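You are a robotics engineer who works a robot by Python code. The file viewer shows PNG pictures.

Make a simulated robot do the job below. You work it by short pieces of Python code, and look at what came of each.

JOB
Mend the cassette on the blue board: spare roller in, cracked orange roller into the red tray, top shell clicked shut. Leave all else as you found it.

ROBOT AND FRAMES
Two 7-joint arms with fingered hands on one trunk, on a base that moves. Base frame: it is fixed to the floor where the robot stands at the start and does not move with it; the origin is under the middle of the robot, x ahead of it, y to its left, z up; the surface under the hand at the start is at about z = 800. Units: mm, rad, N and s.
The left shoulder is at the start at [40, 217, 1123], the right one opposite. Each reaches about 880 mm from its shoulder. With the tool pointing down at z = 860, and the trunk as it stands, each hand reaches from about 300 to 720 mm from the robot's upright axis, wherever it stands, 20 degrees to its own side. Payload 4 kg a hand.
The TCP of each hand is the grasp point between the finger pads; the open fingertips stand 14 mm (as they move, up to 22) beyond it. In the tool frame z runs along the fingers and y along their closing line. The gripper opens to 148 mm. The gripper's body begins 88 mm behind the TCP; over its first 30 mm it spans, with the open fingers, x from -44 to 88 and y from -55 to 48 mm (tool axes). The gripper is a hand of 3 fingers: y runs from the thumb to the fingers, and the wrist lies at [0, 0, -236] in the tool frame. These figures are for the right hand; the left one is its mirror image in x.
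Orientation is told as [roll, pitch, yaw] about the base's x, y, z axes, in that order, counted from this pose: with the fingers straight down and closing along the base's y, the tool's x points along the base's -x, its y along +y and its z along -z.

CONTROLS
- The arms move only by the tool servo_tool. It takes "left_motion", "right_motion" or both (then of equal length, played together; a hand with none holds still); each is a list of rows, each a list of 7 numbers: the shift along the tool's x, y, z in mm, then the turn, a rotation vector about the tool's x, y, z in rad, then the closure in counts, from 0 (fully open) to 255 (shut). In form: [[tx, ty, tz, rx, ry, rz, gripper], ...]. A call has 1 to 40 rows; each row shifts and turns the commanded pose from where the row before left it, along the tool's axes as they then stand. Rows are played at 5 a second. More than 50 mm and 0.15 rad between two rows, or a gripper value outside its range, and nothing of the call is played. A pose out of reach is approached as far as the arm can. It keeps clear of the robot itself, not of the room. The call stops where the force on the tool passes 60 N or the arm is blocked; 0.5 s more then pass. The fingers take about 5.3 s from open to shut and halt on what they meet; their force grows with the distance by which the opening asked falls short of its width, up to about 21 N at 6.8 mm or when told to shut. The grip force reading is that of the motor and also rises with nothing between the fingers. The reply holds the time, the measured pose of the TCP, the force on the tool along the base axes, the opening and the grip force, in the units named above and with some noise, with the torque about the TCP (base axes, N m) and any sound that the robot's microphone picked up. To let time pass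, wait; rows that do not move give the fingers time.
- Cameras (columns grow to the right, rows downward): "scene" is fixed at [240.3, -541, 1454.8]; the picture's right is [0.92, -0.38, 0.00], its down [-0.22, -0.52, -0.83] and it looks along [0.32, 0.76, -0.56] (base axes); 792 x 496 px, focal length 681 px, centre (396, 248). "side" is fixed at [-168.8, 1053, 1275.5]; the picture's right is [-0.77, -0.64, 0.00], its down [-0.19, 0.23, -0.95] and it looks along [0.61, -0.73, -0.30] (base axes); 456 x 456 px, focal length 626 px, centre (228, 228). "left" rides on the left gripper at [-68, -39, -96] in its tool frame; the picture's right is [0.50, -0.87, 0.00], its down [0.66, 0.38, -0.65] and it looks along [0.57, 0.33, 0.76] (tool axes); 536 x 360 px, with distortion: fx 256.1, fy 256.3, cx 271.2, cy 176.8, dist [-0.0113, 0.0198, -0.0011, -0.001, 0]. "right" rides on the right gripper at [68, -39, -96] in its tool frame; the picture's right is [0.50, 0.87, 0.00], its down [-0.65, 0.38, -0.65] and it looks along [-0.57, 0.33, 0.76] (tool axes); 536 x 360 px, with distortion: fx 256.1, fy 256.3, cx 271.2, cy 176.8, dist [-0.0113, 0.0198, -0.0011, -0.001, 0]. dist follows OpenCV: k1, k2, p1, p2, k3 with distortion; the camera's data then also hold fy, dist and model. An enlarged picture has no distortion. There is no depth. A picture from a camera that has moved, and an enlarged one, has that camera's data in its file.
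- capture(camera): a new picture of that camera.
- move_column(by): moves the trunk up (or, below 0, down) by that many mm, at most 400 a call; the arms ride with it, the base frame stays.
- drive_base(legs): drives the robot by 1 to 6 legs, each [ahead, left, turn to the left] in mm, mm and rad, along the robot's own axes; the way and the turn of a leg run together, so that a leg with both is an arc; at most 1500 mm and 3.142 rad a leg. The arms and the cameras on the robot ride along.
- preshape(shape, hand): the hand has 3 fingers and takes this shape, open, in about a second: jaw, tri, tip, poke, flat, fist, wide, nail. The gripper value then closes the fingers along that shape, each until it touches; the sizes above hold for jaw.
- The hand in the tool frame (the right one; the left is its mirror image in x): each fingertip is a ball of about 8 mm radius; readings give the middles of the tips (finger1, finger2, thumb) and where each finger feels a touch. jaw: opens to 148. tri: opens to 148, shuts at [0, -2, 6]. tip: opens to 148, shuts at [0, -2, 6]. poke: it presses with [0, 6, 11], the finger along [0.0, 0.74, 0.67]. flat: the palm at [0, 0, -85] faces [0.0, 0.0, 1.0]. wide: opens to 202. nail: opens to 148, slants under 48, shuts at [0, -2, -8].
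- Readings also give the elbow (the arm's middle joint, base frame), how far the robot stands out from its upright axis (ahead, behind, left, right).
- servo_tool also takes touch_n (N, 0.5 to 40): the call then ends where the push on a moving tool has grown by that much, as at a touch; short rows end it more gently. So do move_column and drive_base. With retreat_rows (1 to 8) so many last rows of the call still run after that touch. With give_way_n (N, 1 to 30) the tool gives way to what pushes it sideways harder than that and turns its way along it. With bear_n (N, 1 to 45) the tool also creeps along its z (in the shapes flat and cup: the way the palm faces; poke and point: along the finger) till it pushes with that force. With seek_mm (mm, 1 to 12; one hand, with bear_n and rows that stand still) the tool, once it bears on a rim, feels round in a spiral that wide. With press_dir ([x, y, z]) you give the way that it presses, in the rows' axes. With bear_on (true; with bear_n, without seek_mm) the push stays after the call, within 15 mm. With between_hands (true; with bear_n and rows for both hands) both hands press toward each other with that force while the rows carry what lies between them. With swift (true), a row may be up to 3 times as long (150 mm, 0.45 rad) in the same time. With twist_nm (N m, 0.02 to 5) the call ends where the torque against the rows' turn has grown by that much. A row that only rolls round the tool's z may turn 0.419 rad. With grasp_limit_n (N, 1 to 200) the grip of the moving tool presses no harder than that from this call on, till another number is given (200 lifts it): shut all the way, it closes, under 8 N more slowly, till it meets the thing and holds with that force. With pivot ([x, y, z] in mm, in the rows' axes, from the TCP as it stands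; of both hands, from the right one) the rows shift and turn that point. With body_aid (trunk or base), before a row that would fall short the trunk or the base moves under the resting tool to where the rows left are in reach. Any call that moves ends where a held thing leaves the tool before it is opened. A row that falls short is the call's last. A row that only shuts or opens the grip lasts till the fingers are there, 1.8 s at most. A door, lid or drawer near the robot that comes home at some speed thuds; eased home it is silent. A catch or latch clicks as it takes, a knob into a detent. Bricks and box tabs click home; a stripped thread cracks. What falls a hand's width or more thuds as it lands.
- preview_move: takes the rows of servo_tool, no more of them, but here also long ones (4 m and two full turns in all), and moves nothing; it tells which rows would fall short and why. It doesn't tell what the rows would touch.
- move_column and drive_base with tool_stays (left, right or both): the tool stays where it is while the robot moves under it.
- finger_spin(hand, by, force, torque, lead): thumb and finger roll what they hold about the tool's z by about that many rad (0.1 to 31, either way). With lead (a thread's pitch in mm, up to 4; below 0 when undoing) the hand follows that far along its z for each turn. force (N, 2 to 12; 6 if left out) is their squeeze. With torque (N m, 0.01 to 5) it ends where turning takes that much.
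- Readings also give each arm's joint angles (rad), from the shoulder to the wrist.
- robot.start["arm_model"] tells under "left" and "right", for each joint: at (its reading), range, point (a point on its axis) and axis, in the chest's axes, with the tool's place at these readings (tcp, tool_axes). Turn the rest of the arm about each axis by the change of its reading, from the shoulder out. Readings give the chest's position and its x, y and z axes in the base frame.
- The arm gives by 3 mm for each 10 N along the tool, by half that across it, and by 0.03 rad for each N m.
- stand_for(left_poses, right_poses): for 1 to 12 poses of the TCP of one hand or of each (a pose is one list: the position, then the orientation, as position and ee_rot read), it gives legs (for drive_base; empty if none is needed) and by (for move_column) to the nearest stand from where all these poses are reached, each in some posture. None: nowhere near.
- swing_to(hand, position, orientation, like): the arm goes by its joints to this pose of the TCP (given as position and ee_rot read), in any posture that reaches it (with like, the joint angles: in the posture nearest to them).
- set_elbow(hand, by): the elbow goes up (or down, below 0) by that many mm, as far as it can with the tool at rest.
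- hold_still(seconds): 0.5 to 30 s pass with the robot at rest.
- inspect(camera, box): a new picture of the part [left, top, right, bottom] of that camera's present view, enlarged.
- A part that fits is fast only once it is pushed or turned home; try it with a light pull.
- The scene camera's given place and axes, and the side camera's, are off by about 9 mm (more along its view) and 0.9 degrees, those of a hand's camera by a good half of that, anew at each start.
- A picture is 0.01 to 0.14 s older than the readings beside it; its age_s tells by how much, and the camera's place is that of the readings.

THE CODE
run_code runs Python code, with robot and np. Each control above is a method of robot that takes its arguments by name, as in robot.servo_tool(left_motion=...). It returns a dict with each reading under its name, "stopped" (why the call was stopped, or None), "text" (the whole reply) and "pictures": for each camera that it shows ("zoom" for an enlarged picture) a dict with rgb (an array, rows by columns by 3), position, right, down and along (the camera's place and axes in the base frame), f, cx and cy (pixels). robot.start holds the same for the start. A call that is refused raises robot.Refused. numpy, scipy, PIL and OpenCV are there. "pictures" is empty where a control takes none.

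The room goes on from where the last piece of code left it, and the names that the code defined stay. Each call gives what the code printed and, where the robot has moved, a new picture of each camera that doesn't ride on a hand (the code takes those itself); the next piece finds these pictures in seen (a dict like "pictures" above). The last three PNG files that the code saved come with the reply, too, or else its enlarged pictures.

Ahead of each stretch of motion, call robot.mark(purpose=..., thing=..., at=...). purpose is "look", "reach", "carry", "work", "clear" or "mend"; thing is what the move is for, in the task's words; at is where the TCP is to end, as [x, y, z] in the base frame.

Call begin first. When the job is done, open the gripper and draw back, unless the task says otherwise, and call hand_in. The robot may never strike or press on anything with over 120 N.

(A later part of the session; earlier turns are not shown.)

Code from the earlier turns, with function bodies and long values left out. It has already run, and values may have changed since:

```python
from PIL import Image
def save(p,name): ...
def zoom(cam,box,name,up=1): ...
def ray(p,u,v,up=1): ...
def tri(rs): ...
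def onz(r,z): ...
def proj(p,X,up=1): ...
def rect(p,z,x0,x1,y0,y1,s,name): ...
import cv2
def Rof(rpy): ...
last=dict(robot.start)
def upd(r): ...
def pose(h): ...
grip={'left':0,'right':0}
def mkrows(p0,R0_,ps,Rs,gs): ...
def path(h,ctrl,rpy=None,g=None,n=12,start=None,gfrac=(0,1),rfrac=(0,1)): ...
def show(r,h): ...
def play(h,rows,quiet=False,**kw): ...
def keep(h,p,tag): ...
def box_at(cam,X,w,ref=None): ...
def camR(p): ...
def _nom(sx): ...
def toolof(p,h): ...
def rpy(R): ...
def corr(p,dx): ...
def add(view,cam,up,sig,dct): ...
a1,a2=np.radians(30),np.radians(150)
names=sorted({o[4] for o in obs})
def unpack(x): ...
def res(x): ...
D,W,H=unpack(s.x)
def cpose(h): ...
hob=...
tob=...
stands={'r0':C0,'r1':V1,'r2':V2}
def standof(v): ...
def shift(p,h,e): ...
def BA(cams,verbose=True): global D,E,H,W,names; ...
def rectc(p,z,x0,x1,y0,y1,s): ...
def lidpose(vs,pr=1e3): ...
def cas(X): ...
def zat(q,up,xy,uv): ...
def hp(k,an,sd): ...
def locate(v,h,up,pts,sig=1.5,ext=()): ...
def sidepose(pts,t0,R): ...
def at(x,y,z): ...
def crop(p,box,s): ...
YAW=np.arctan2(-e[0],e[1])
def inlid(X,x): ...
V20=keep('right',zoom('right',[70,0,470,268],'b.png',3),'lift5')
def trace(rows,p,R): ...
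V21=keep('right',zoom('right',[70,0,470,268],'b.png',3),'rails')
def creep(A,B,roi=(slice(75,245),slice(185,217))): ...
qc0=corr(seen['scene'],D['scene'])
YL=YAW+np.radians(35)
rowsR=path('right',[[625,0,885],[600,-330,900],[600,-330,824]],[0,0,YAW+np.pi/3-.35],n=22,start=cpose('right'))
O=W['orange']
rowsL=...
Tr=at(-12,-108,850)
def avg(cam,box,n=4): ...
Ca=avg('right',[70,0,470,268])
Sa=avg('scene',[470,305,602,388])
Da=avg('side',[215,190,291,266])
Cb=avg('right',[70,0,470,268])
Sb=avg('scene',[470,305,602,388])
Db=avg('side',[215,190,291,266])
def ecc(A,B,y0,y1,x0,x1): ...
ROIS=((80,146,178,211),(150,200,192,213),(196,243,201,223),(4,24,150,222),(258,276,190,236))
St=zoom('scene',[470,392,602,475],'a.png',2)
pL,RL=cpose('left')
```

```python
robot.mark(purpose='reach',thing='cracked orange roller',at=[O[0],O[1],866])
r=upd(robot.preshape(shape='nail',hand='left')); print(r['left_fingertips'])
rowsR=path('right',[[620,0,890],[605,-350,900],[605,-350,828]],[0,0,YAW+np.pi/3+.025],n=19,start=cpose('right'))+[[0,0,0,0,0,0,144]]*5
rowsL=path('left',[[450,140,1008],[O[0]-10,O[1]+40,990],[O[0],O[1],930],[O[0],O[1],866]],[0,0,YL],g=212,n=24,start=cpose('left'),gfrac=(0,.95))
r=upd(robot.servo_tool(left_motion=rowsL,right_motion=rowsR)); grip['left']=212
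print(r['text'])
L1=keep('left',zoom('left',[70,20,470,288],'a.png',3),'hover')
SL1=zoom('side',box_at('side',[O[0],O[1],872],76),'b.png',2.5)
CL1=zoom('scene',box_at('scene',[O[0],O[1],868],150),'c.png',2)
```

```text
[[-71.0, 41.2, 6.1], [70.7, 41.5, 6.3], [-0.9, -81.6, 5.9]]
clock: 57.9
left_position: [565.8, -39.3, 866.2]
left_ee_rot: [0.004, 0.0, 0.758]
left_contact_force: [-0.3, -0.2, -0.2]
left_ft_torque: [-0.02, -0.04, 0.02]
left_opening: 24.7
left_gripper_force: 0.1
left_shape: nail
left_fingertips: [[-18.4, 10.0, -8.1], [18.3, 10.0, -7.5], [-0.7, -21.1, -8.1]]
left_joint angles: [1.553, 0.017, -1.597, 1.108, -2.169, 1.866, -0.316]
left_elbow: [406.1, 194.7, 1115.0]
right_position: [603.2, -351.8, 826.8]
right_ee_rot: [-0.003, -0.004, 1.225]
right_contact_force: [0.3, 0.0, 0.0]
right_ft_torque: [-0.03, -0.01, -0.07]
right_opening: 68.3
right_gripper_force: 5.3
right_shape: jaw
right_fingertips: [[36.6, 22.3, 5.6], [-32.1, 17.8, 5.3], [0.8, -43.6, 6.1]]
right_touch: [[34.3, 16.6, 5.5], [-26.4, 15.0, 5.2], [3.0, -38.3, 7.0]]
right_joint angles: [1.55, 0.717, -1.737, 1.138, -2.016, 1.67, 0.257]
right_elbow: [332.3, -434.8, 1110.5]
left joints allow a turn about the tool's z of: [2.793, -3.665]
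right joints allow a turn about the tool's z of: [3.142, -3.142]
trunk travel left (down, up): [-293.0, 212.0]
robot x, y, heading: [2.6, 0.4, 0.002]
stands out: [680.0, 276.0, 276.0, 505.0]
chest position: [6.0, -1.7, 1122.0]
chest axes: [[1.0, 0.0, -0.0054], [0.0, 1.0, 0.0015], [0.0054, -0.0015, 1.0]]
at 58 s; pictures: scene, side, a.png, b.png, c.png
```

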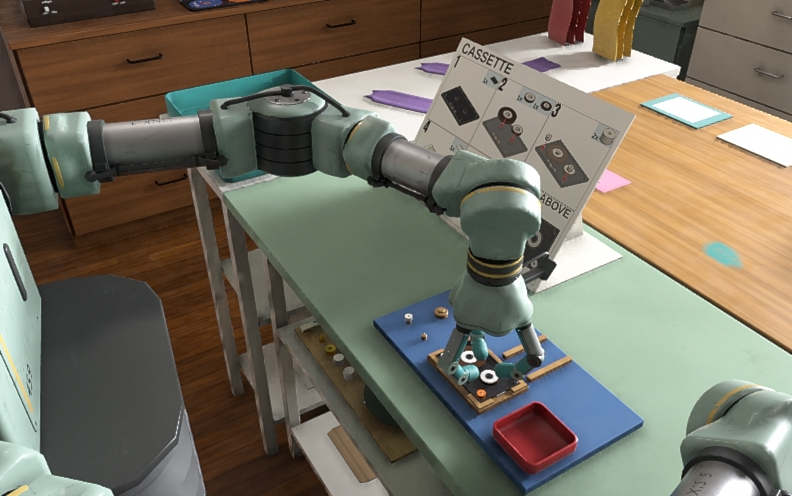

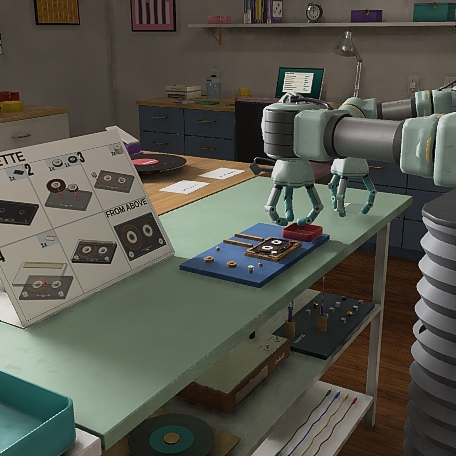

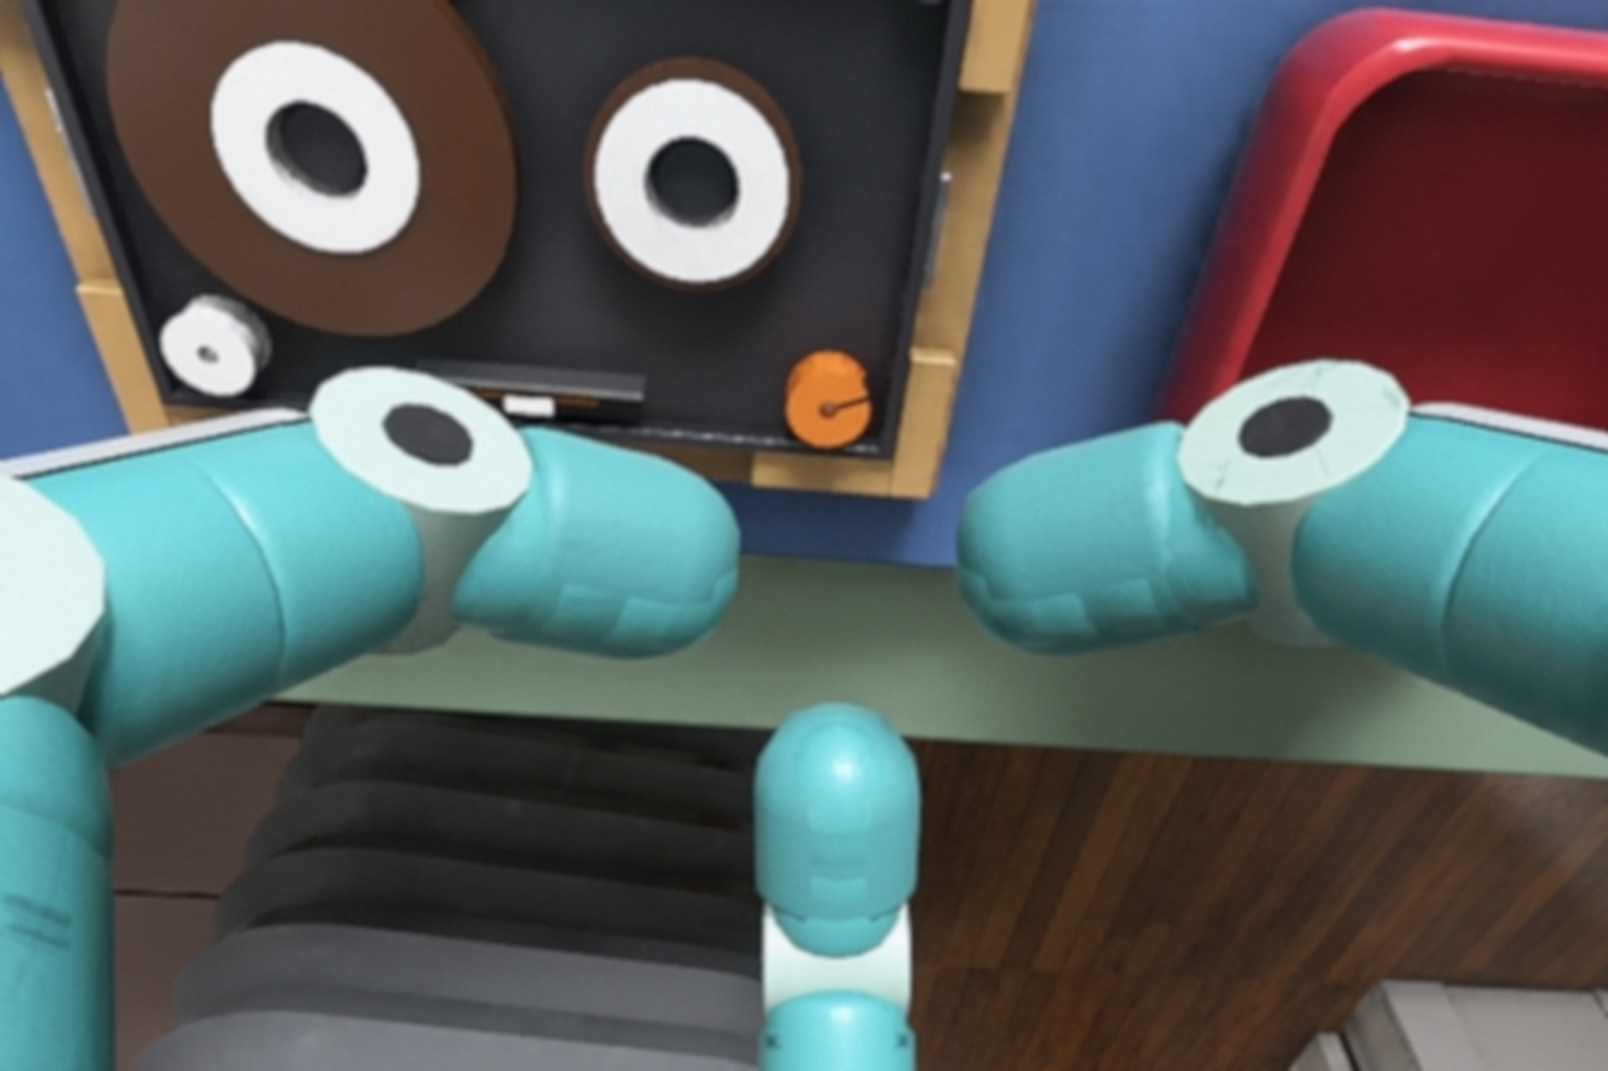

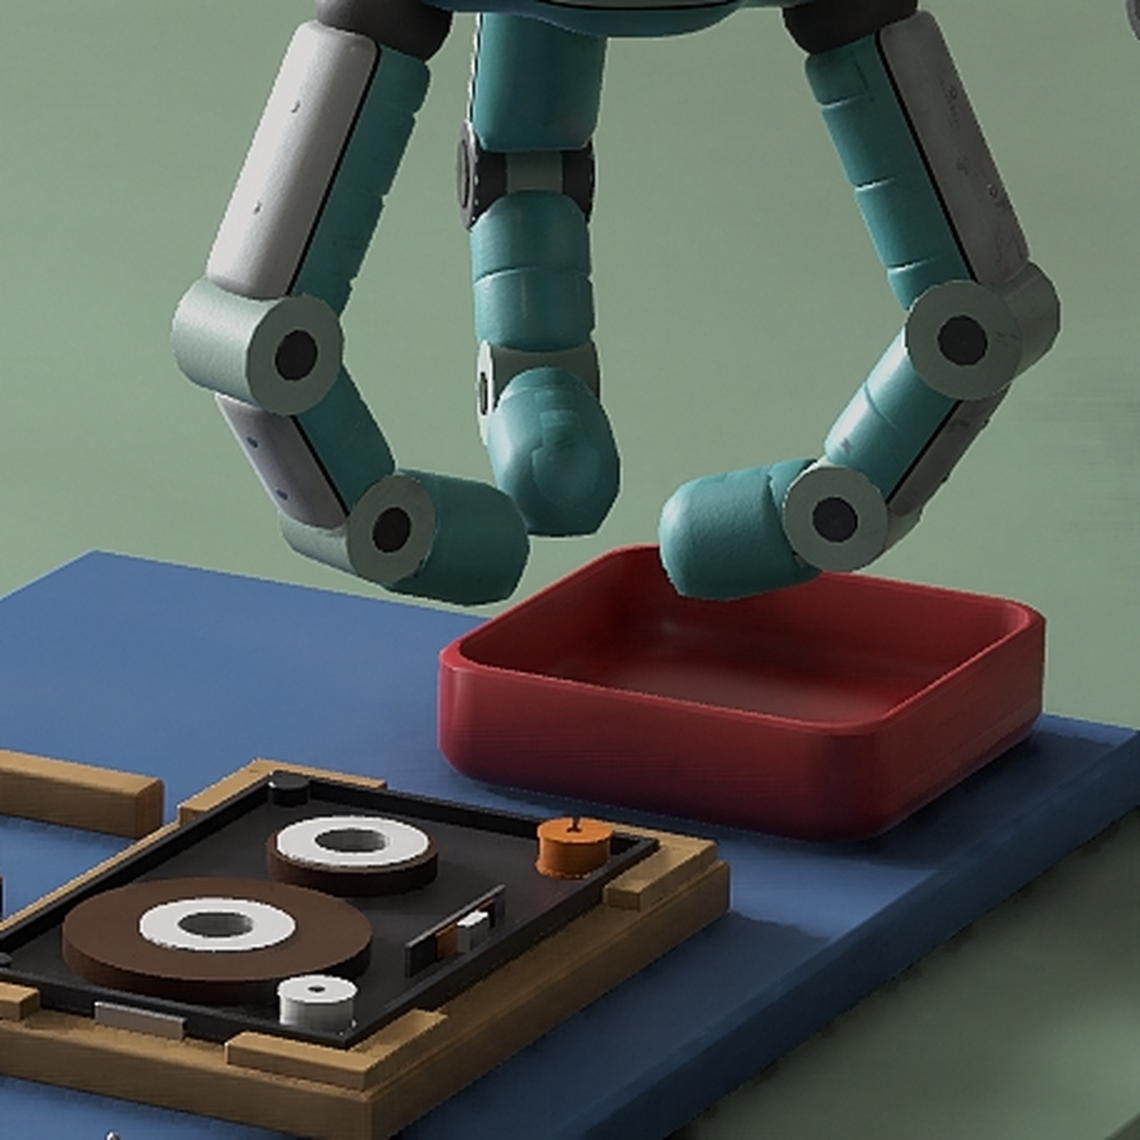

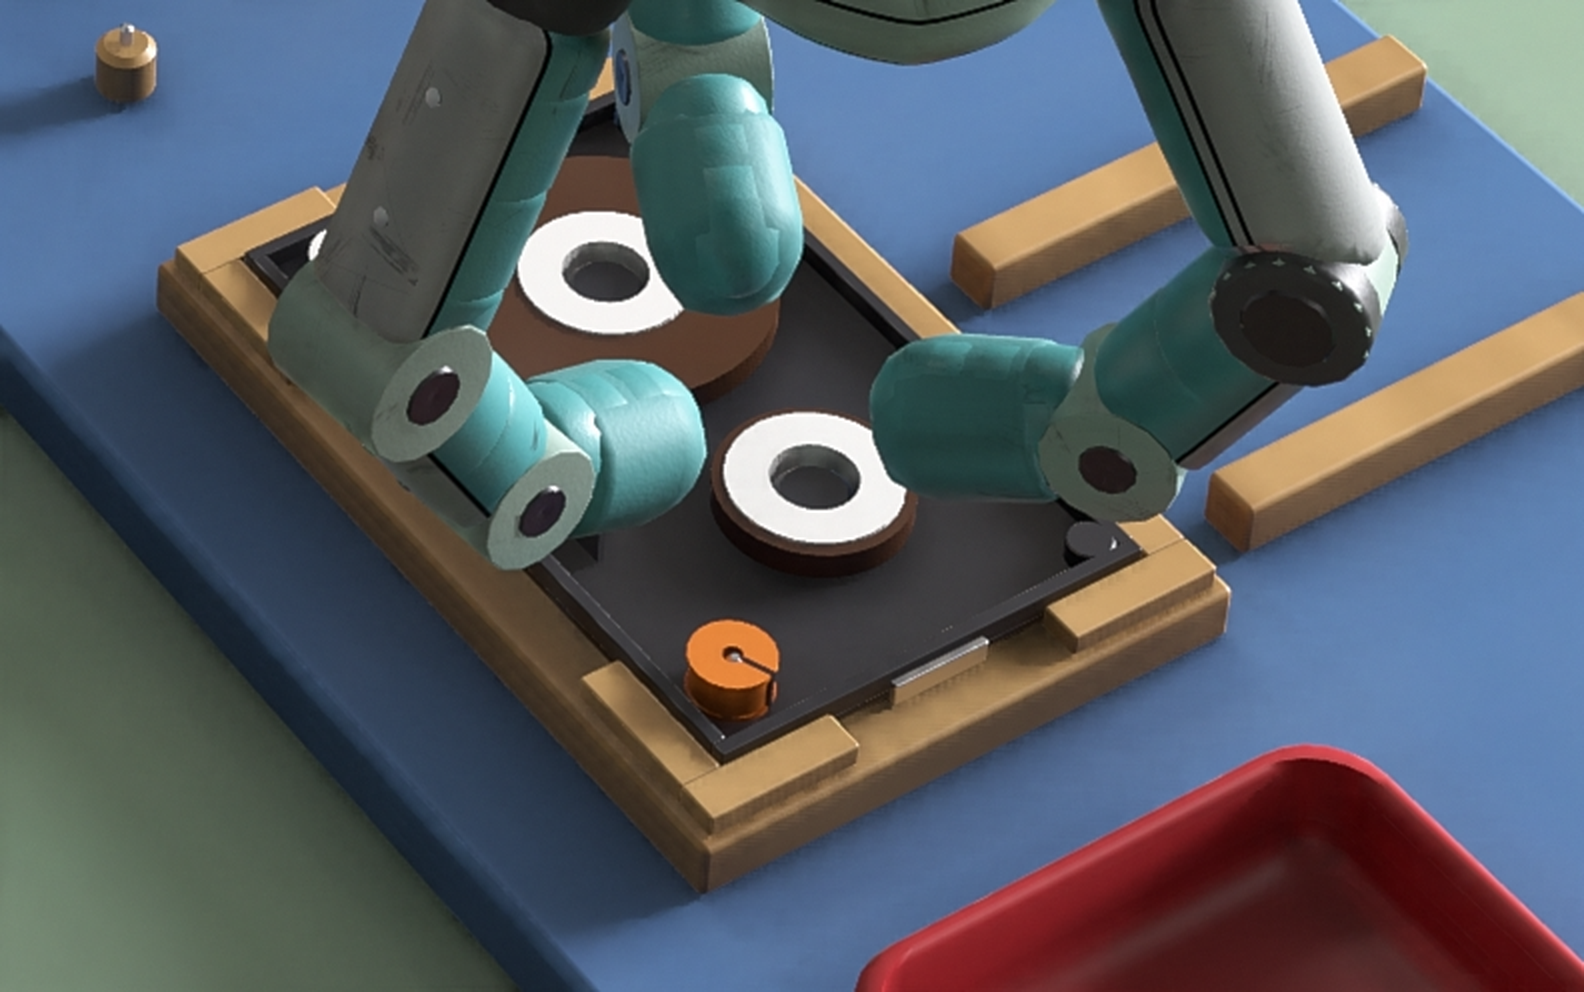

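```python
a3=np.radians(270)
stands['l1']=L1
add(L1,'left',3,2,dict(hubL2=(316,148),hubS2=(691,181),white2=(208,353),orange2=(828,409),n1=(751,487),n2=(954,351),n3=(1006,92),n6=(79,287),cNR=(929,498)))
add(SL1,'side',2.5,1.5,dict(hubL2=(217,924),hubS2=(352,841),white2=(317,989),orange2=(574,830),n1=(640,892),n6=(226,1044),cNL=(368,1066),cNR=(717,843)))
add(CL1,'scene',2,1.5,dict(hubL2=(605,271),hubS2=(814,477),orange2=(733,654),n1=(583,677),n2=(859,743),n3=(1075,633),cNR=(714,820),cNL=(175,249),peg=(127,26)))
hob+=[(L1,'left',3,2,L1,'dn',a2,1,(428,434)),(L1,'left',3,2,L1,'dt',a3,-1,(1284,427)),
(SL1,'side',2.5,1.2,L1,'dn',a2,-1,(391,530)),(SL1,'side',2.5,1.2,L1,'mn',a2,-1,(296,355)),(SL1,'side',2.5,1.2,L1,'dn',a1,1,(835,519)),(SL1,'side',2.5,1.2,L1,'mn',a1,1,(963,340)),
(SL1,'side',2.5,2,L1,'dt',a3,-1,(482,393)),(CL1,'scene',2,3,L1,'dn',a2,-1,(623,78)),
(CL1,'scene',2,1.5,L1,'dn',a1,-1,(541,510)),(CL1,'scene',2,1.5,L1,'mn',a1,-1,(433,395)),(CL1,'scene',2,1.5,L1,'dt',a3,1,(1107,469))]
F1,F2,TH=[-17.7,10.2,-8],[17.7,10.2,-8],[0,-20.4,-8]
tob+=[(L1,'left',3,6,L1,F2,(837,783)),(SL1,'side',2.5,5,L1,F1,(468,541)),(SL1,'side',2.5,5,L1,F2,(720,537)),(SL1,'side',2.5,5,L1,TH,(557,475)),(CL1,'scene',2,6,L1,F1,(727,237)),(CL1,'scene',2,6,L1,F2,(630,440)),(CL1,'scene',2,6,L1,TH,(948,415)),
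(L1,'left',3,10,L1,F1,(640,555)),(L1,'left',3,10,L1,TH,(1056,553))]
BA(['side','scene','right','left'])
print({k:cas(W[k]).round(1).tolist() for k in names})
Cc=avg('right',[70,0,470,268],2); print([ecc(Ca,Cc,*b_) for b_ in ROIS]); save(Cc,'a.png')
Z=zoom('side',box_at('side',[566,-39,872],50),'b.png',2.5)
```

```text
rms 0.5770340091861944 worst [(356, 3.1), (306, 2.0), (292, 2.0), (126, 1.9), (236, -1.8)] 248 44 44
side [ 5.85 -1.67 16.64 -3.27 -4.18  3.28]
scene [ 0.66  2.73 -4.96 -6.76  3.82  7.85]
right [-1.96 -3.78  6.6  -4.27  3.86 -2.08]
left [-3.97  0.47 18.69  4.56  7.97  0.15]
cFL [612.2  63.6 824.6]
cNL [537.51  51.82 825.15]
cNR [554.04 -58.05 824.67]
hubL [583.79  24.36 827.82]
hubL2 [583.87  24.34 827.78]
hubS [590.14 -17.26 827.73]
hubS2 [590.27 -17.14 827.71]
labFL [605.05  49.77 830.66]
labFR [617.8  -34.98 830.7 ]
labNL [592.34  47.57 830.67]
labNR [604.99 -37.   830.89]
n1 [550.27 -32.55 824.95]
n2 [575.66 -54.1  824.18]
n3 [607.35 -49.68 825.03]
n4 [616.07  39.09 823.95]
n5 [591.08  60.54 824.45]
n6 [558.8   55.44 824.46]
orange [567.03 -39.42 828.43]
orange2 [566.57 -39.49 828.75]
peg [549.85  92.8  824.4 ]
sh1 [562.32 -15.25 827.82]
sh2 [557.69  14.4  827.74]
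spare [543.95 132.31 827.28]
white [555.13  38.77 828.63]
white2 [555.62  38.89 828.61]
{'d100': array([ 66.4 , -14.39,   8.41]), 'd85': array([ 61.54, -13.01,   8.36]), 'dn': array([ 40.96, -15.39,   8.  ]), 'dt': array([ 41.57, -15.12,   8.38]), 'm100': array([ 66.77, -48.32,   9.31]), 'm85': array([ 64.63, -46.57,   8.98]), 'mn': array([ 59.08, -44.14,   8.95])}
r0 [-0.61  0.67 -1.05 -0.43  0.72 -0.33] [ 494.8  -248.84 1043.75] [ 0.27  2.54 -0.06]
r1 [ 0.12  0.29 -0.77 -0.8  -0.01  0.27] [584.15  -6.9  907.16] [  0.56  -1.13 142.86]
r2 [ 0.25 -0.3   1.1   0.59 -0.16 -0.07] [585.48  -9.77 848.12] [  0.07  -0.83 152.21]
r3 [ 0.13 -0.45  0.81  0.22  0.18  0.91] [583.93  -8.03 836.07] [ -7.    -0.42 153.84]
r11 [-0.72  0.15  0.61 -0.12  0.13 -0.71] [578.57  26.82 838.05] [   3.4     0.1  1256.48]
r16 [0.5  0.19 0.01 1.11 0.18 1.01] [577.18  33.25 843.15] [  -0.43    0.9  1265.23]
l1 [ 0.34 -0.43 -0.7  -1.82  0.16 -0.14] [566.87 -39.66 868.06] [  1.87   1.94 758.22]
{'cFL': [37.8, 55.8, 824.6], 'cNL': [-37.8, 55.3, 825.2], 'cNR': [-37.8, -55.9, 824.7], 'hubL': [3.9, 21.2, 827.8], 'hubL2': [3.9, 21.2, 827.8], 'hubS': [3.9, -20.9, 827.7], 'hubS2': [4.1, -20.8, 827.7], 'labFL': [28.7, 43.2, 830.7], 'labFR': [28.6, -42.5, 830.7], 'labNL': [15.8, 42.9, 830.7], 'labNR': [15.7, -42.6, 830.9], 'n1': [-37.8, -30.1, 825.0], 'n2': [-15.9, -55.2, 824.2], 'n3': [16.1, -55.5, 825.0], 'n4': [38.0, 31.0, 824.0], 'n5': [16.5, 55.9, 824.4], 'n6': [-16.2, 55.7, 824.5], 'orange': [-22.2, -39.4, 828.4], 'orange2': [-22.7, -39.4, 828.7], 'peg': [-19.5, 93.9, 824.4], 'sh1': [-23.3, -14.8, 827.8], 'sh2': [-23.4, 15.2, 827.7], 'spare': [-19.4, 133.9, 827.3], 'white': [-22.3, 39.7, 828.6], 'white2': [-21.8, 39.8, 828.6]}
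[(1.434, 0.752), (0.162, 0.52), (-0.66, 0.771), (3.16, 1.183), (-1.534, 0.833)]
at 58 s; pictures: a.png, b.png
```

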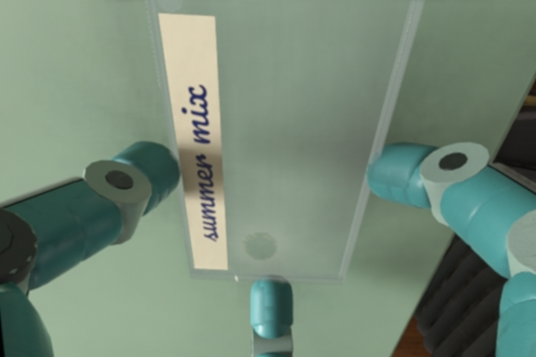

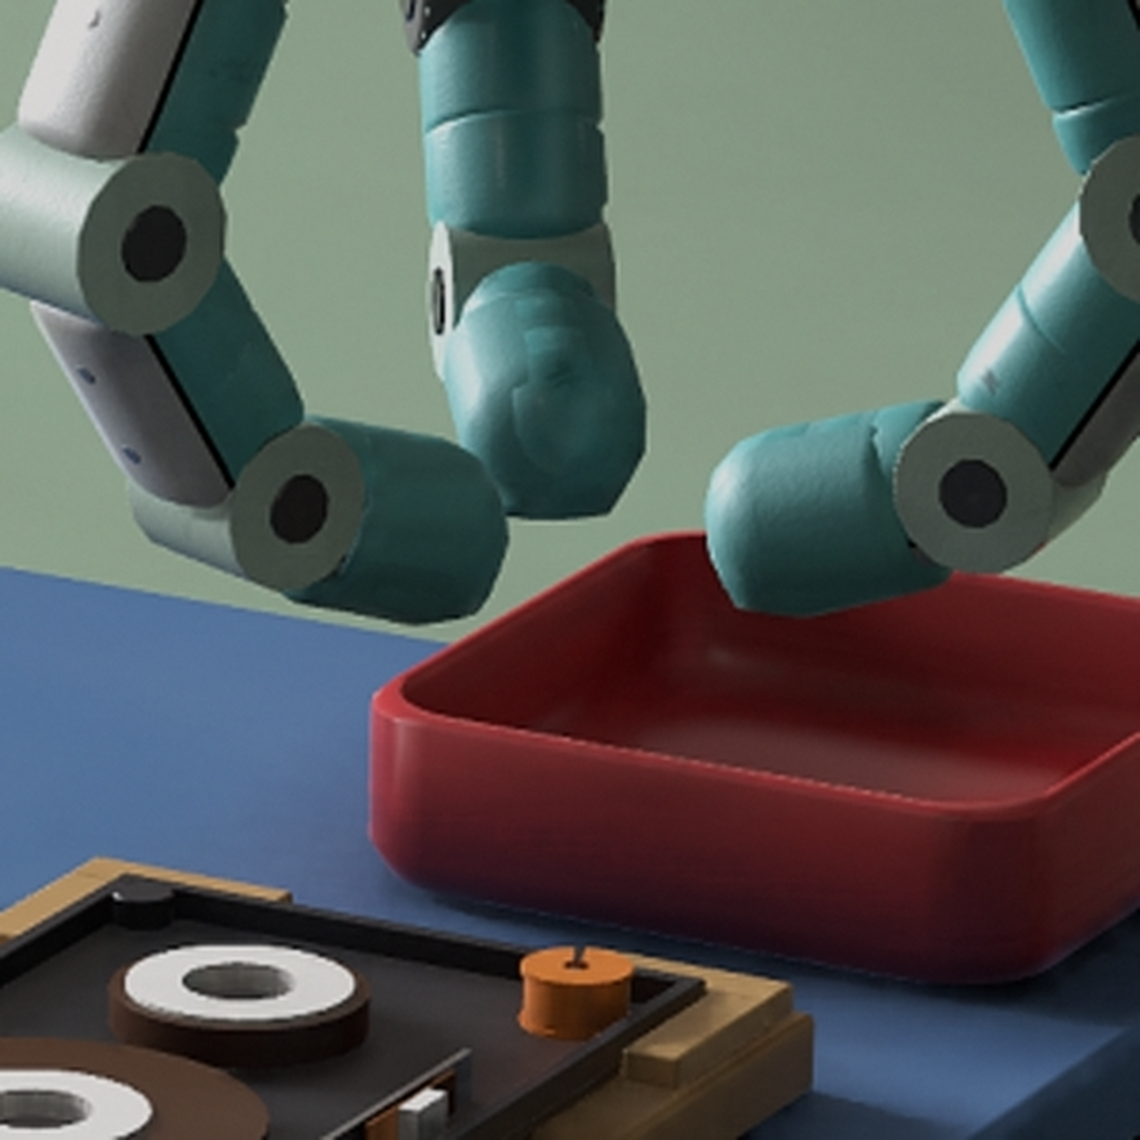

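```python
PIN=np.array([566.9,-39.5,0])
robot.mark(purpose='reach',thing='cracked orange roller',at=[566.9,-39.5,825.5])
st=toolof(shift(L1,'left',E['l1']),'left')
rows=path('left',[PIN+[0,0,827]],[0,0,YL],g=232,n=9,start=st,gfrac=(0,.5))
r=play('left',rows)
LB=[190,150,370,270]
def look(tag,hb=LB):
    global Lw,Lz,Sz,Cz
    Lw=keep('left',zoom('left',[70,20,470,288],'w.png',3),tag)
    Lz=keep('left',zoom('left',hb,'a.png',2),tag+'z')
    Sz=zoom('side',[253,200,329,276],'b.png',2.5)
    Cz=zoom('scene',[416,345,548,428],'c.png',2)
    Image.fromarray(crop(Sz,(128,165,328,315),6)).save('b.png')
    Image.fromarray(crop(Cz,(246,170,546,390),4)).save('c.png')
    return Lw,Lz,Sz,Cz
K2=look('low')
```

```text
stopped: None
  clock: 60.3
  left_position: [566.1, -41.7, 825.7]
  left_ee_rot: [-0.001, -0.004, 0.768]
  left_contact_force: [0.1, 0.5, 0.7]
  left_ft_torque: [-0.01, 0.0, 0.01]
  left_opening: 12.8
  left_gripper_force: 0.1
  left_shape: nail
  left_fingertips: [[-13.1, 7.4, -8.1], [12.4, 7.1, -8.4], [0.6, -14.6, -7.8]]
  left_joint angles: [1.482, 0.016, -1.613, 1.096, -2.197, 1.794, -0.278]
  left_elbow: [403.3, 191.4, 1089.8]
  left joints allow a turn about the tool's z of: [2.793, -3.491]
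  robot x, y, heading: [2.6, 0.4, 0.002]
  chest position: [6.1, -1.9, 1122.0]
at 60 s; pictures: scene, side, a.png, b.png, c.png
```

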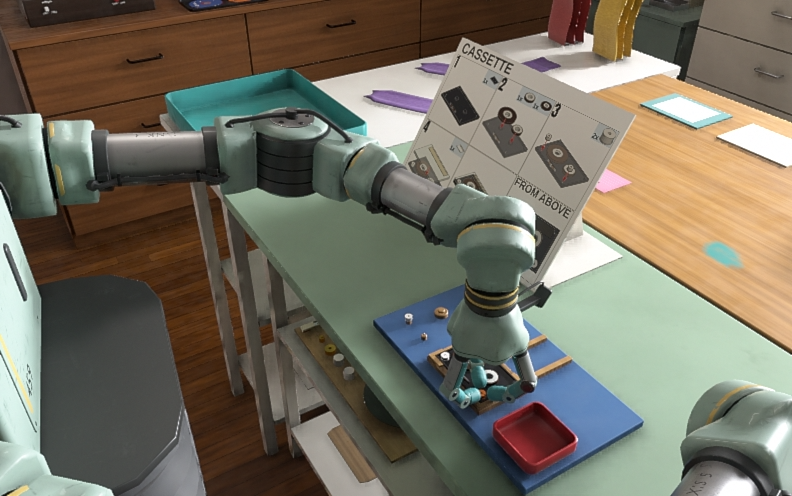

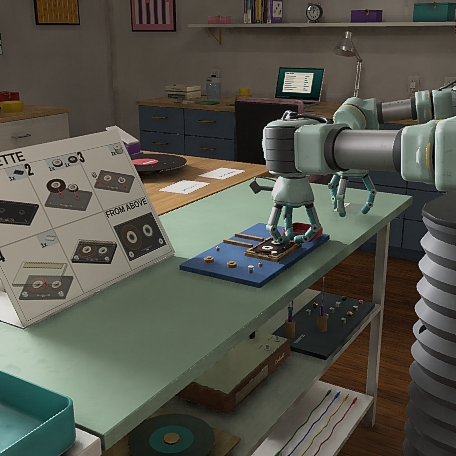

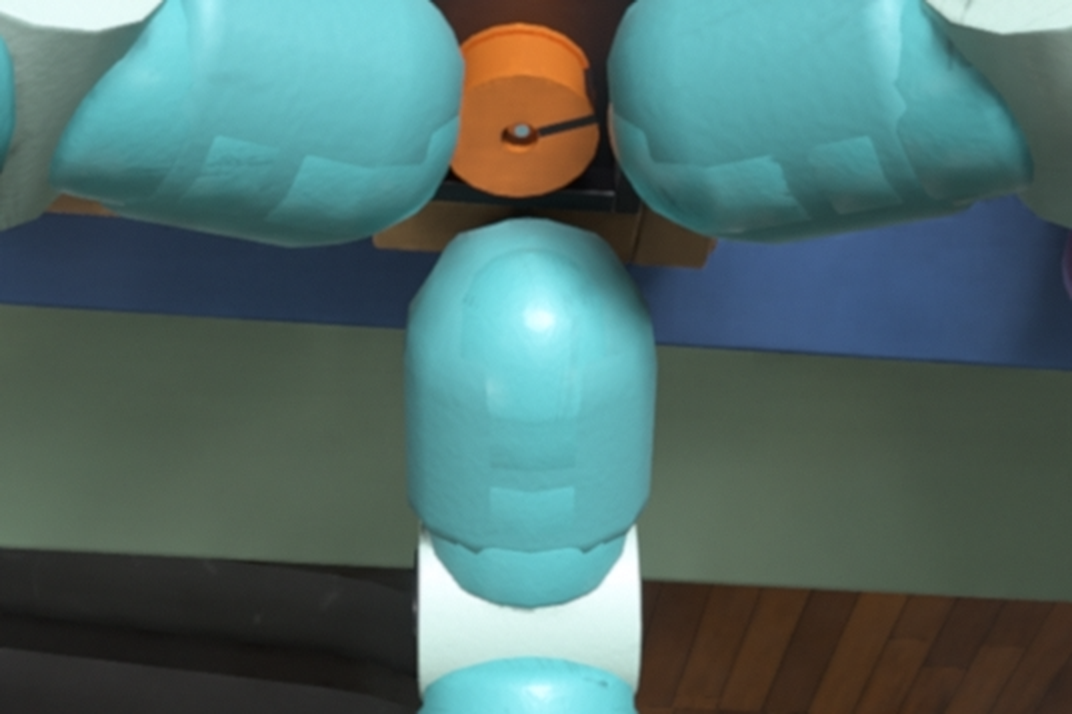

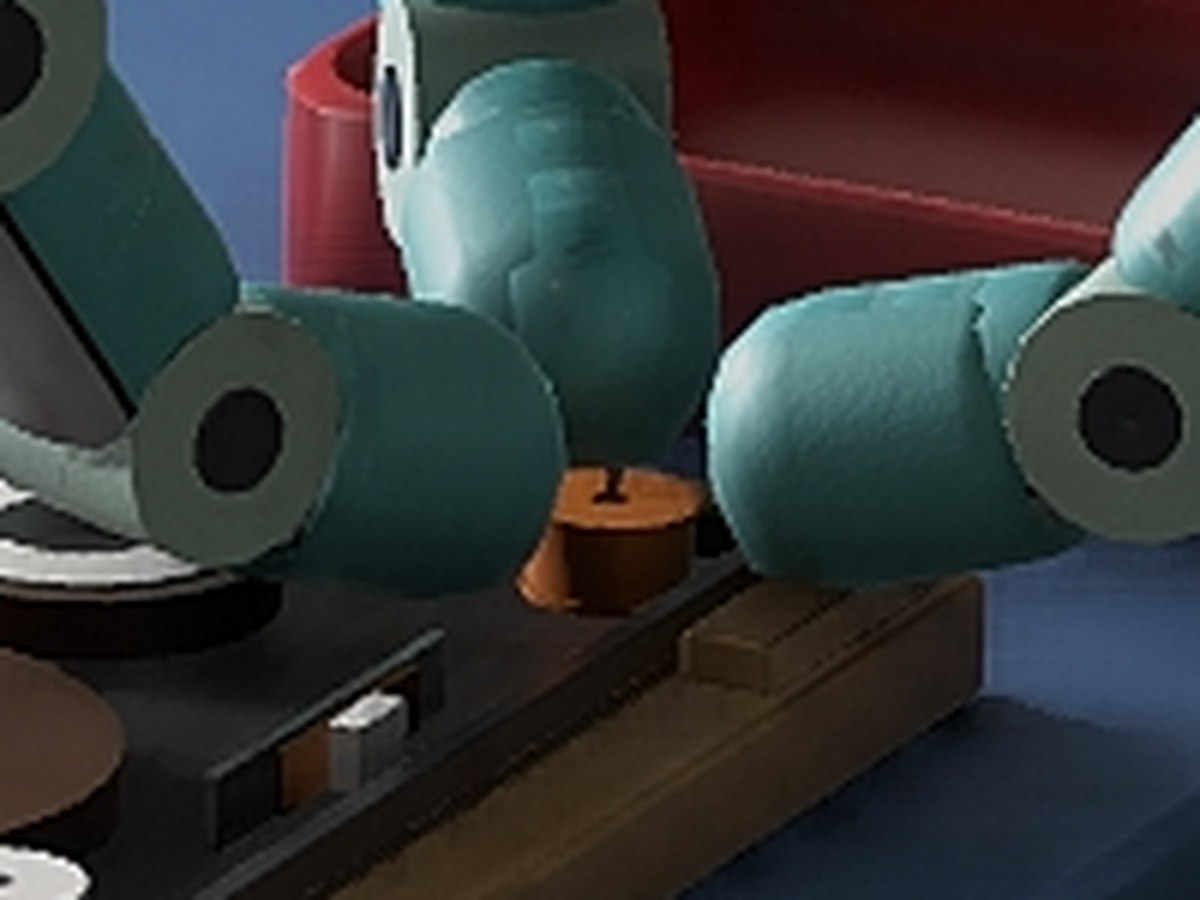

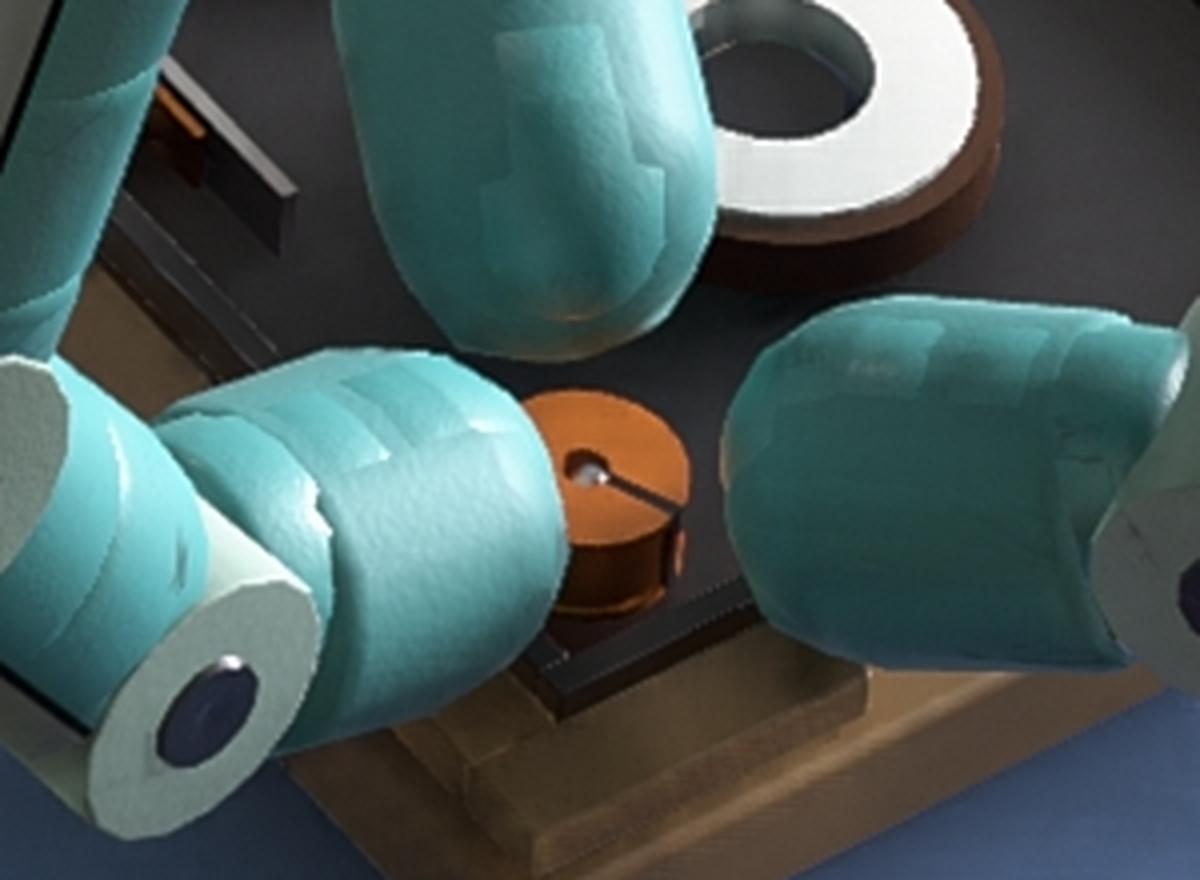

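View /workdir/runs/start0/w.png

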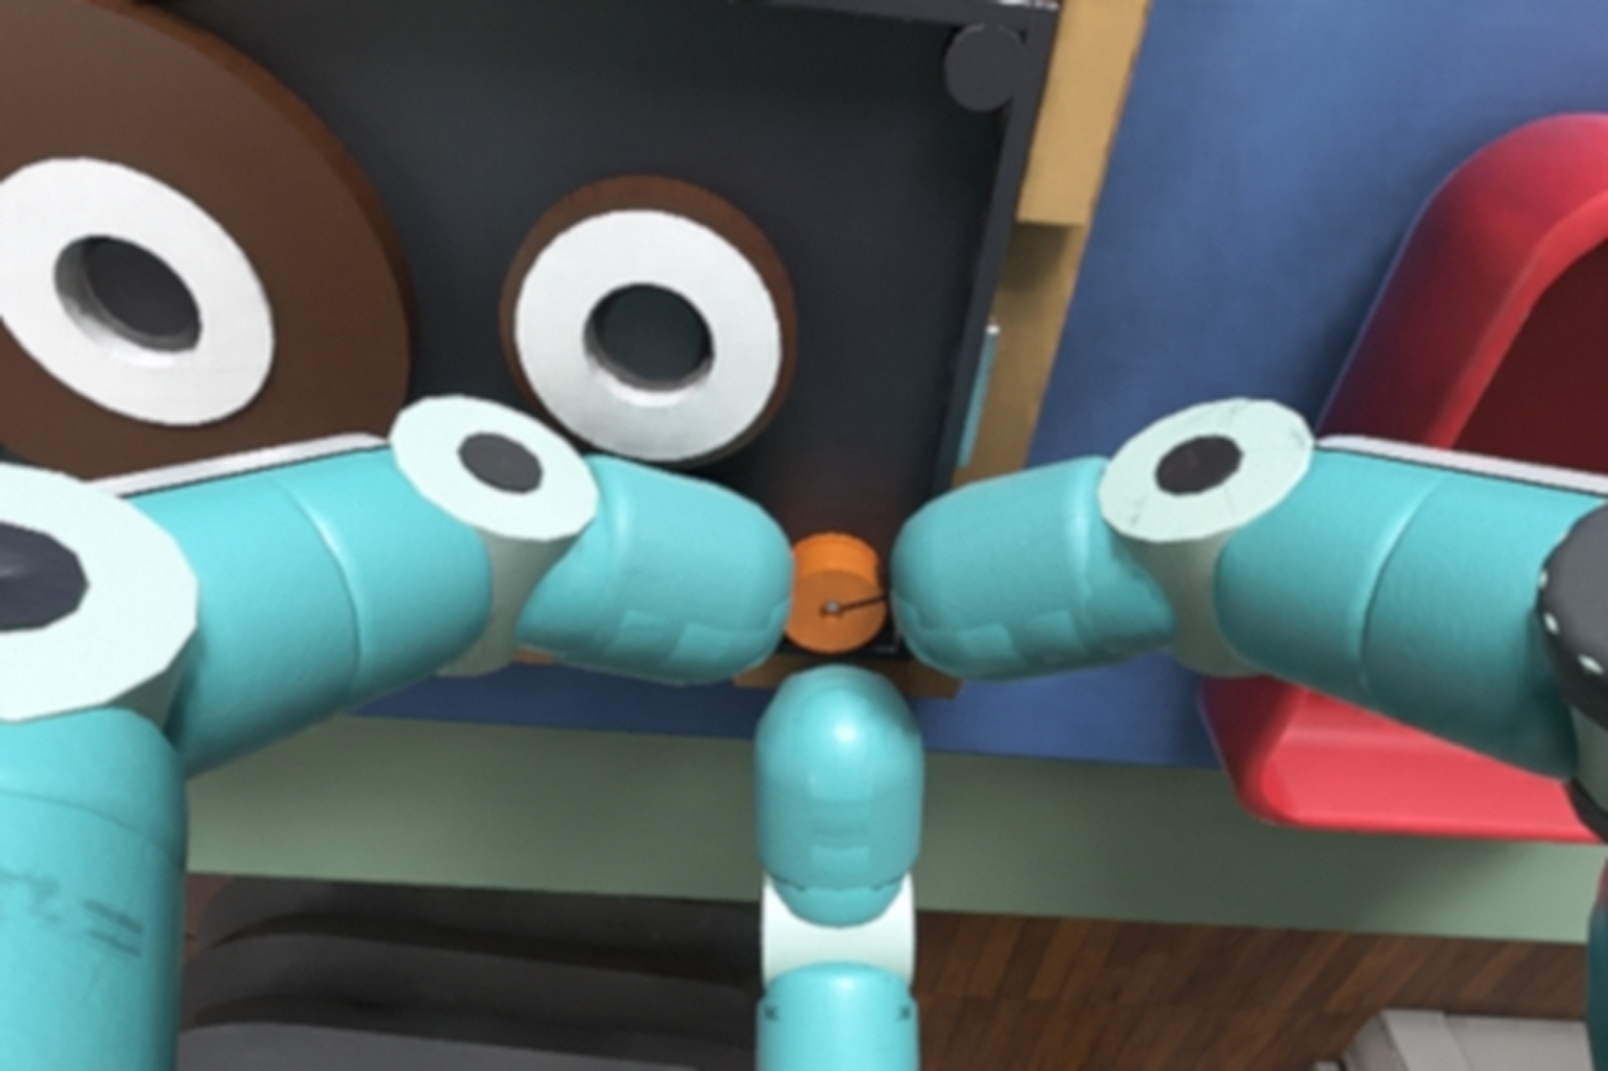

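```python
def cv_(p,x0,y0):
    q=dict(p); q['cx']=p['cx']-x0; q['cy']=p['cy']-y0; return q
L2,L2z=K2[0],K2[1]; S2c=cv_(K2[2],128,165); C2c=cv_(K2[3],246,170)
stands['l2']=L2
add(L2,'left',3,2,dict(hubL2=(128,294),hubS2=(648,339),n3=(1088,223)))
add(L2z,'left',2,2,dict(orange2=(521,135),n1=(372,248),cNR=(703,268)))
add(S2c,'side',6,3,dict(orange2=(609,497))); add(C2c,'scene',4,3,dict(orange2=(586,468),sh1=(295,194)))
hob+=[(L2,'left',3,1.5,L2,'dn2',a2,1,(499,463)),(L2,'left',3,1.5,L2,'dt2',a3,-1,(1198,465)),(S2c,'side',6,2.5,L2,'dn2',a2,-1,(239,440)),(S2c,'side',6,2.5,L2,'dn2',a1,1,(1131,418)),(S2c,'side',6,4,L2,'dt2',a3,-1,(391,117)),(C2c,'scene',4,3,L2,'dn2',a1,-1,(209,711))]
import inspect as _i
BA(['side','scene','right','left'],verbose=False)
print(D['left'],H['dn2'],H['dt2'],W['orange2'])
t2,R2=toolof(shift(L2,'left',E['l2']),'left'); print(t2,rpy(R2)*1e3,E['l2'],'roller in tool',R2.T@(W['orange2']-t2))
q=corr(shift(L2z,'left',E['l2']),D['left'])
X,e=tri([ray(q,521,131,2),ray(corr(C2c,D['scene']),589,475,4)]); print('pin tip',X,e)
print([proj(q,t2+R2@np.array([0,0,z]),2) for z in (-3,-2,0,2,4)])
```

```text
[-4.05  0.7  18.69  0.01  0.01 -0.  ] [ 35.52 -15.25   8.11] [ 35.09 -15.33   8.31] [566.37 -39.56 828.5 ]
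[566.78 -40.15 826.  ] [ -3.56  -3.12 767.57] [ 1.06  0.26  0.79 -0.07  0.52  1.68] roller in tool [-0.13  0.71 -2.5 ]
pin tip [566.4  -39.67 828.01] [0.0, 0.0]
[array([530.09, 137.17]), array([529.65, 127.81]), array([528.79, 109.51]), array([527.95,  91.72]), array([527.14,  74.44])]
at 60 s; pictures: none, as the robot has not moved
```

```python
r=play('left',[[-.1,.6,.3,0,0,0,232],[0,0,.7,0,0,0,232],[0,0,.8,0,0,0,232],[0,0,0,0,0,0,232],[0,0,0,0,0,0,232]])
K3=look('touch')
```

```text
stopped: None
  clock: 61.7
  left_position: [565.9, -38.2, 823.8]
  left_ee_rot: [-0.001, -0.004, 0.768]
  left_contact_force: [0.1, -0.7, -1.0]
  left_mean force: [-0.01, -0.19, -0.13]
  left_ft_torque: [-0.02, 0.0, 0.04]
  left_opening: 12.8
  left_gripper_force: 0.1
  left_shape: nail
  left_fingertips: [[-13.1, 7.4, -8.1], [12.4, 7.1, -8.4], [0.6, -14.6, -7.8]]
  left_joint angles: [1.478, 0.019, -1.613, 1.101, -2.199, 1.792, -0.274]
  left_elbow: [405.3, 193.3, 1086.9]
  left joints allow a turn about the tool's z of: [2.793, -3.491]
  robot x, y, heading: [2.6, 0.4, 0.002]
  chest position: [6.1, -1.8, 1121.9]
at 62 s; pictures: scene, side, a.png, b.png, c.png
```

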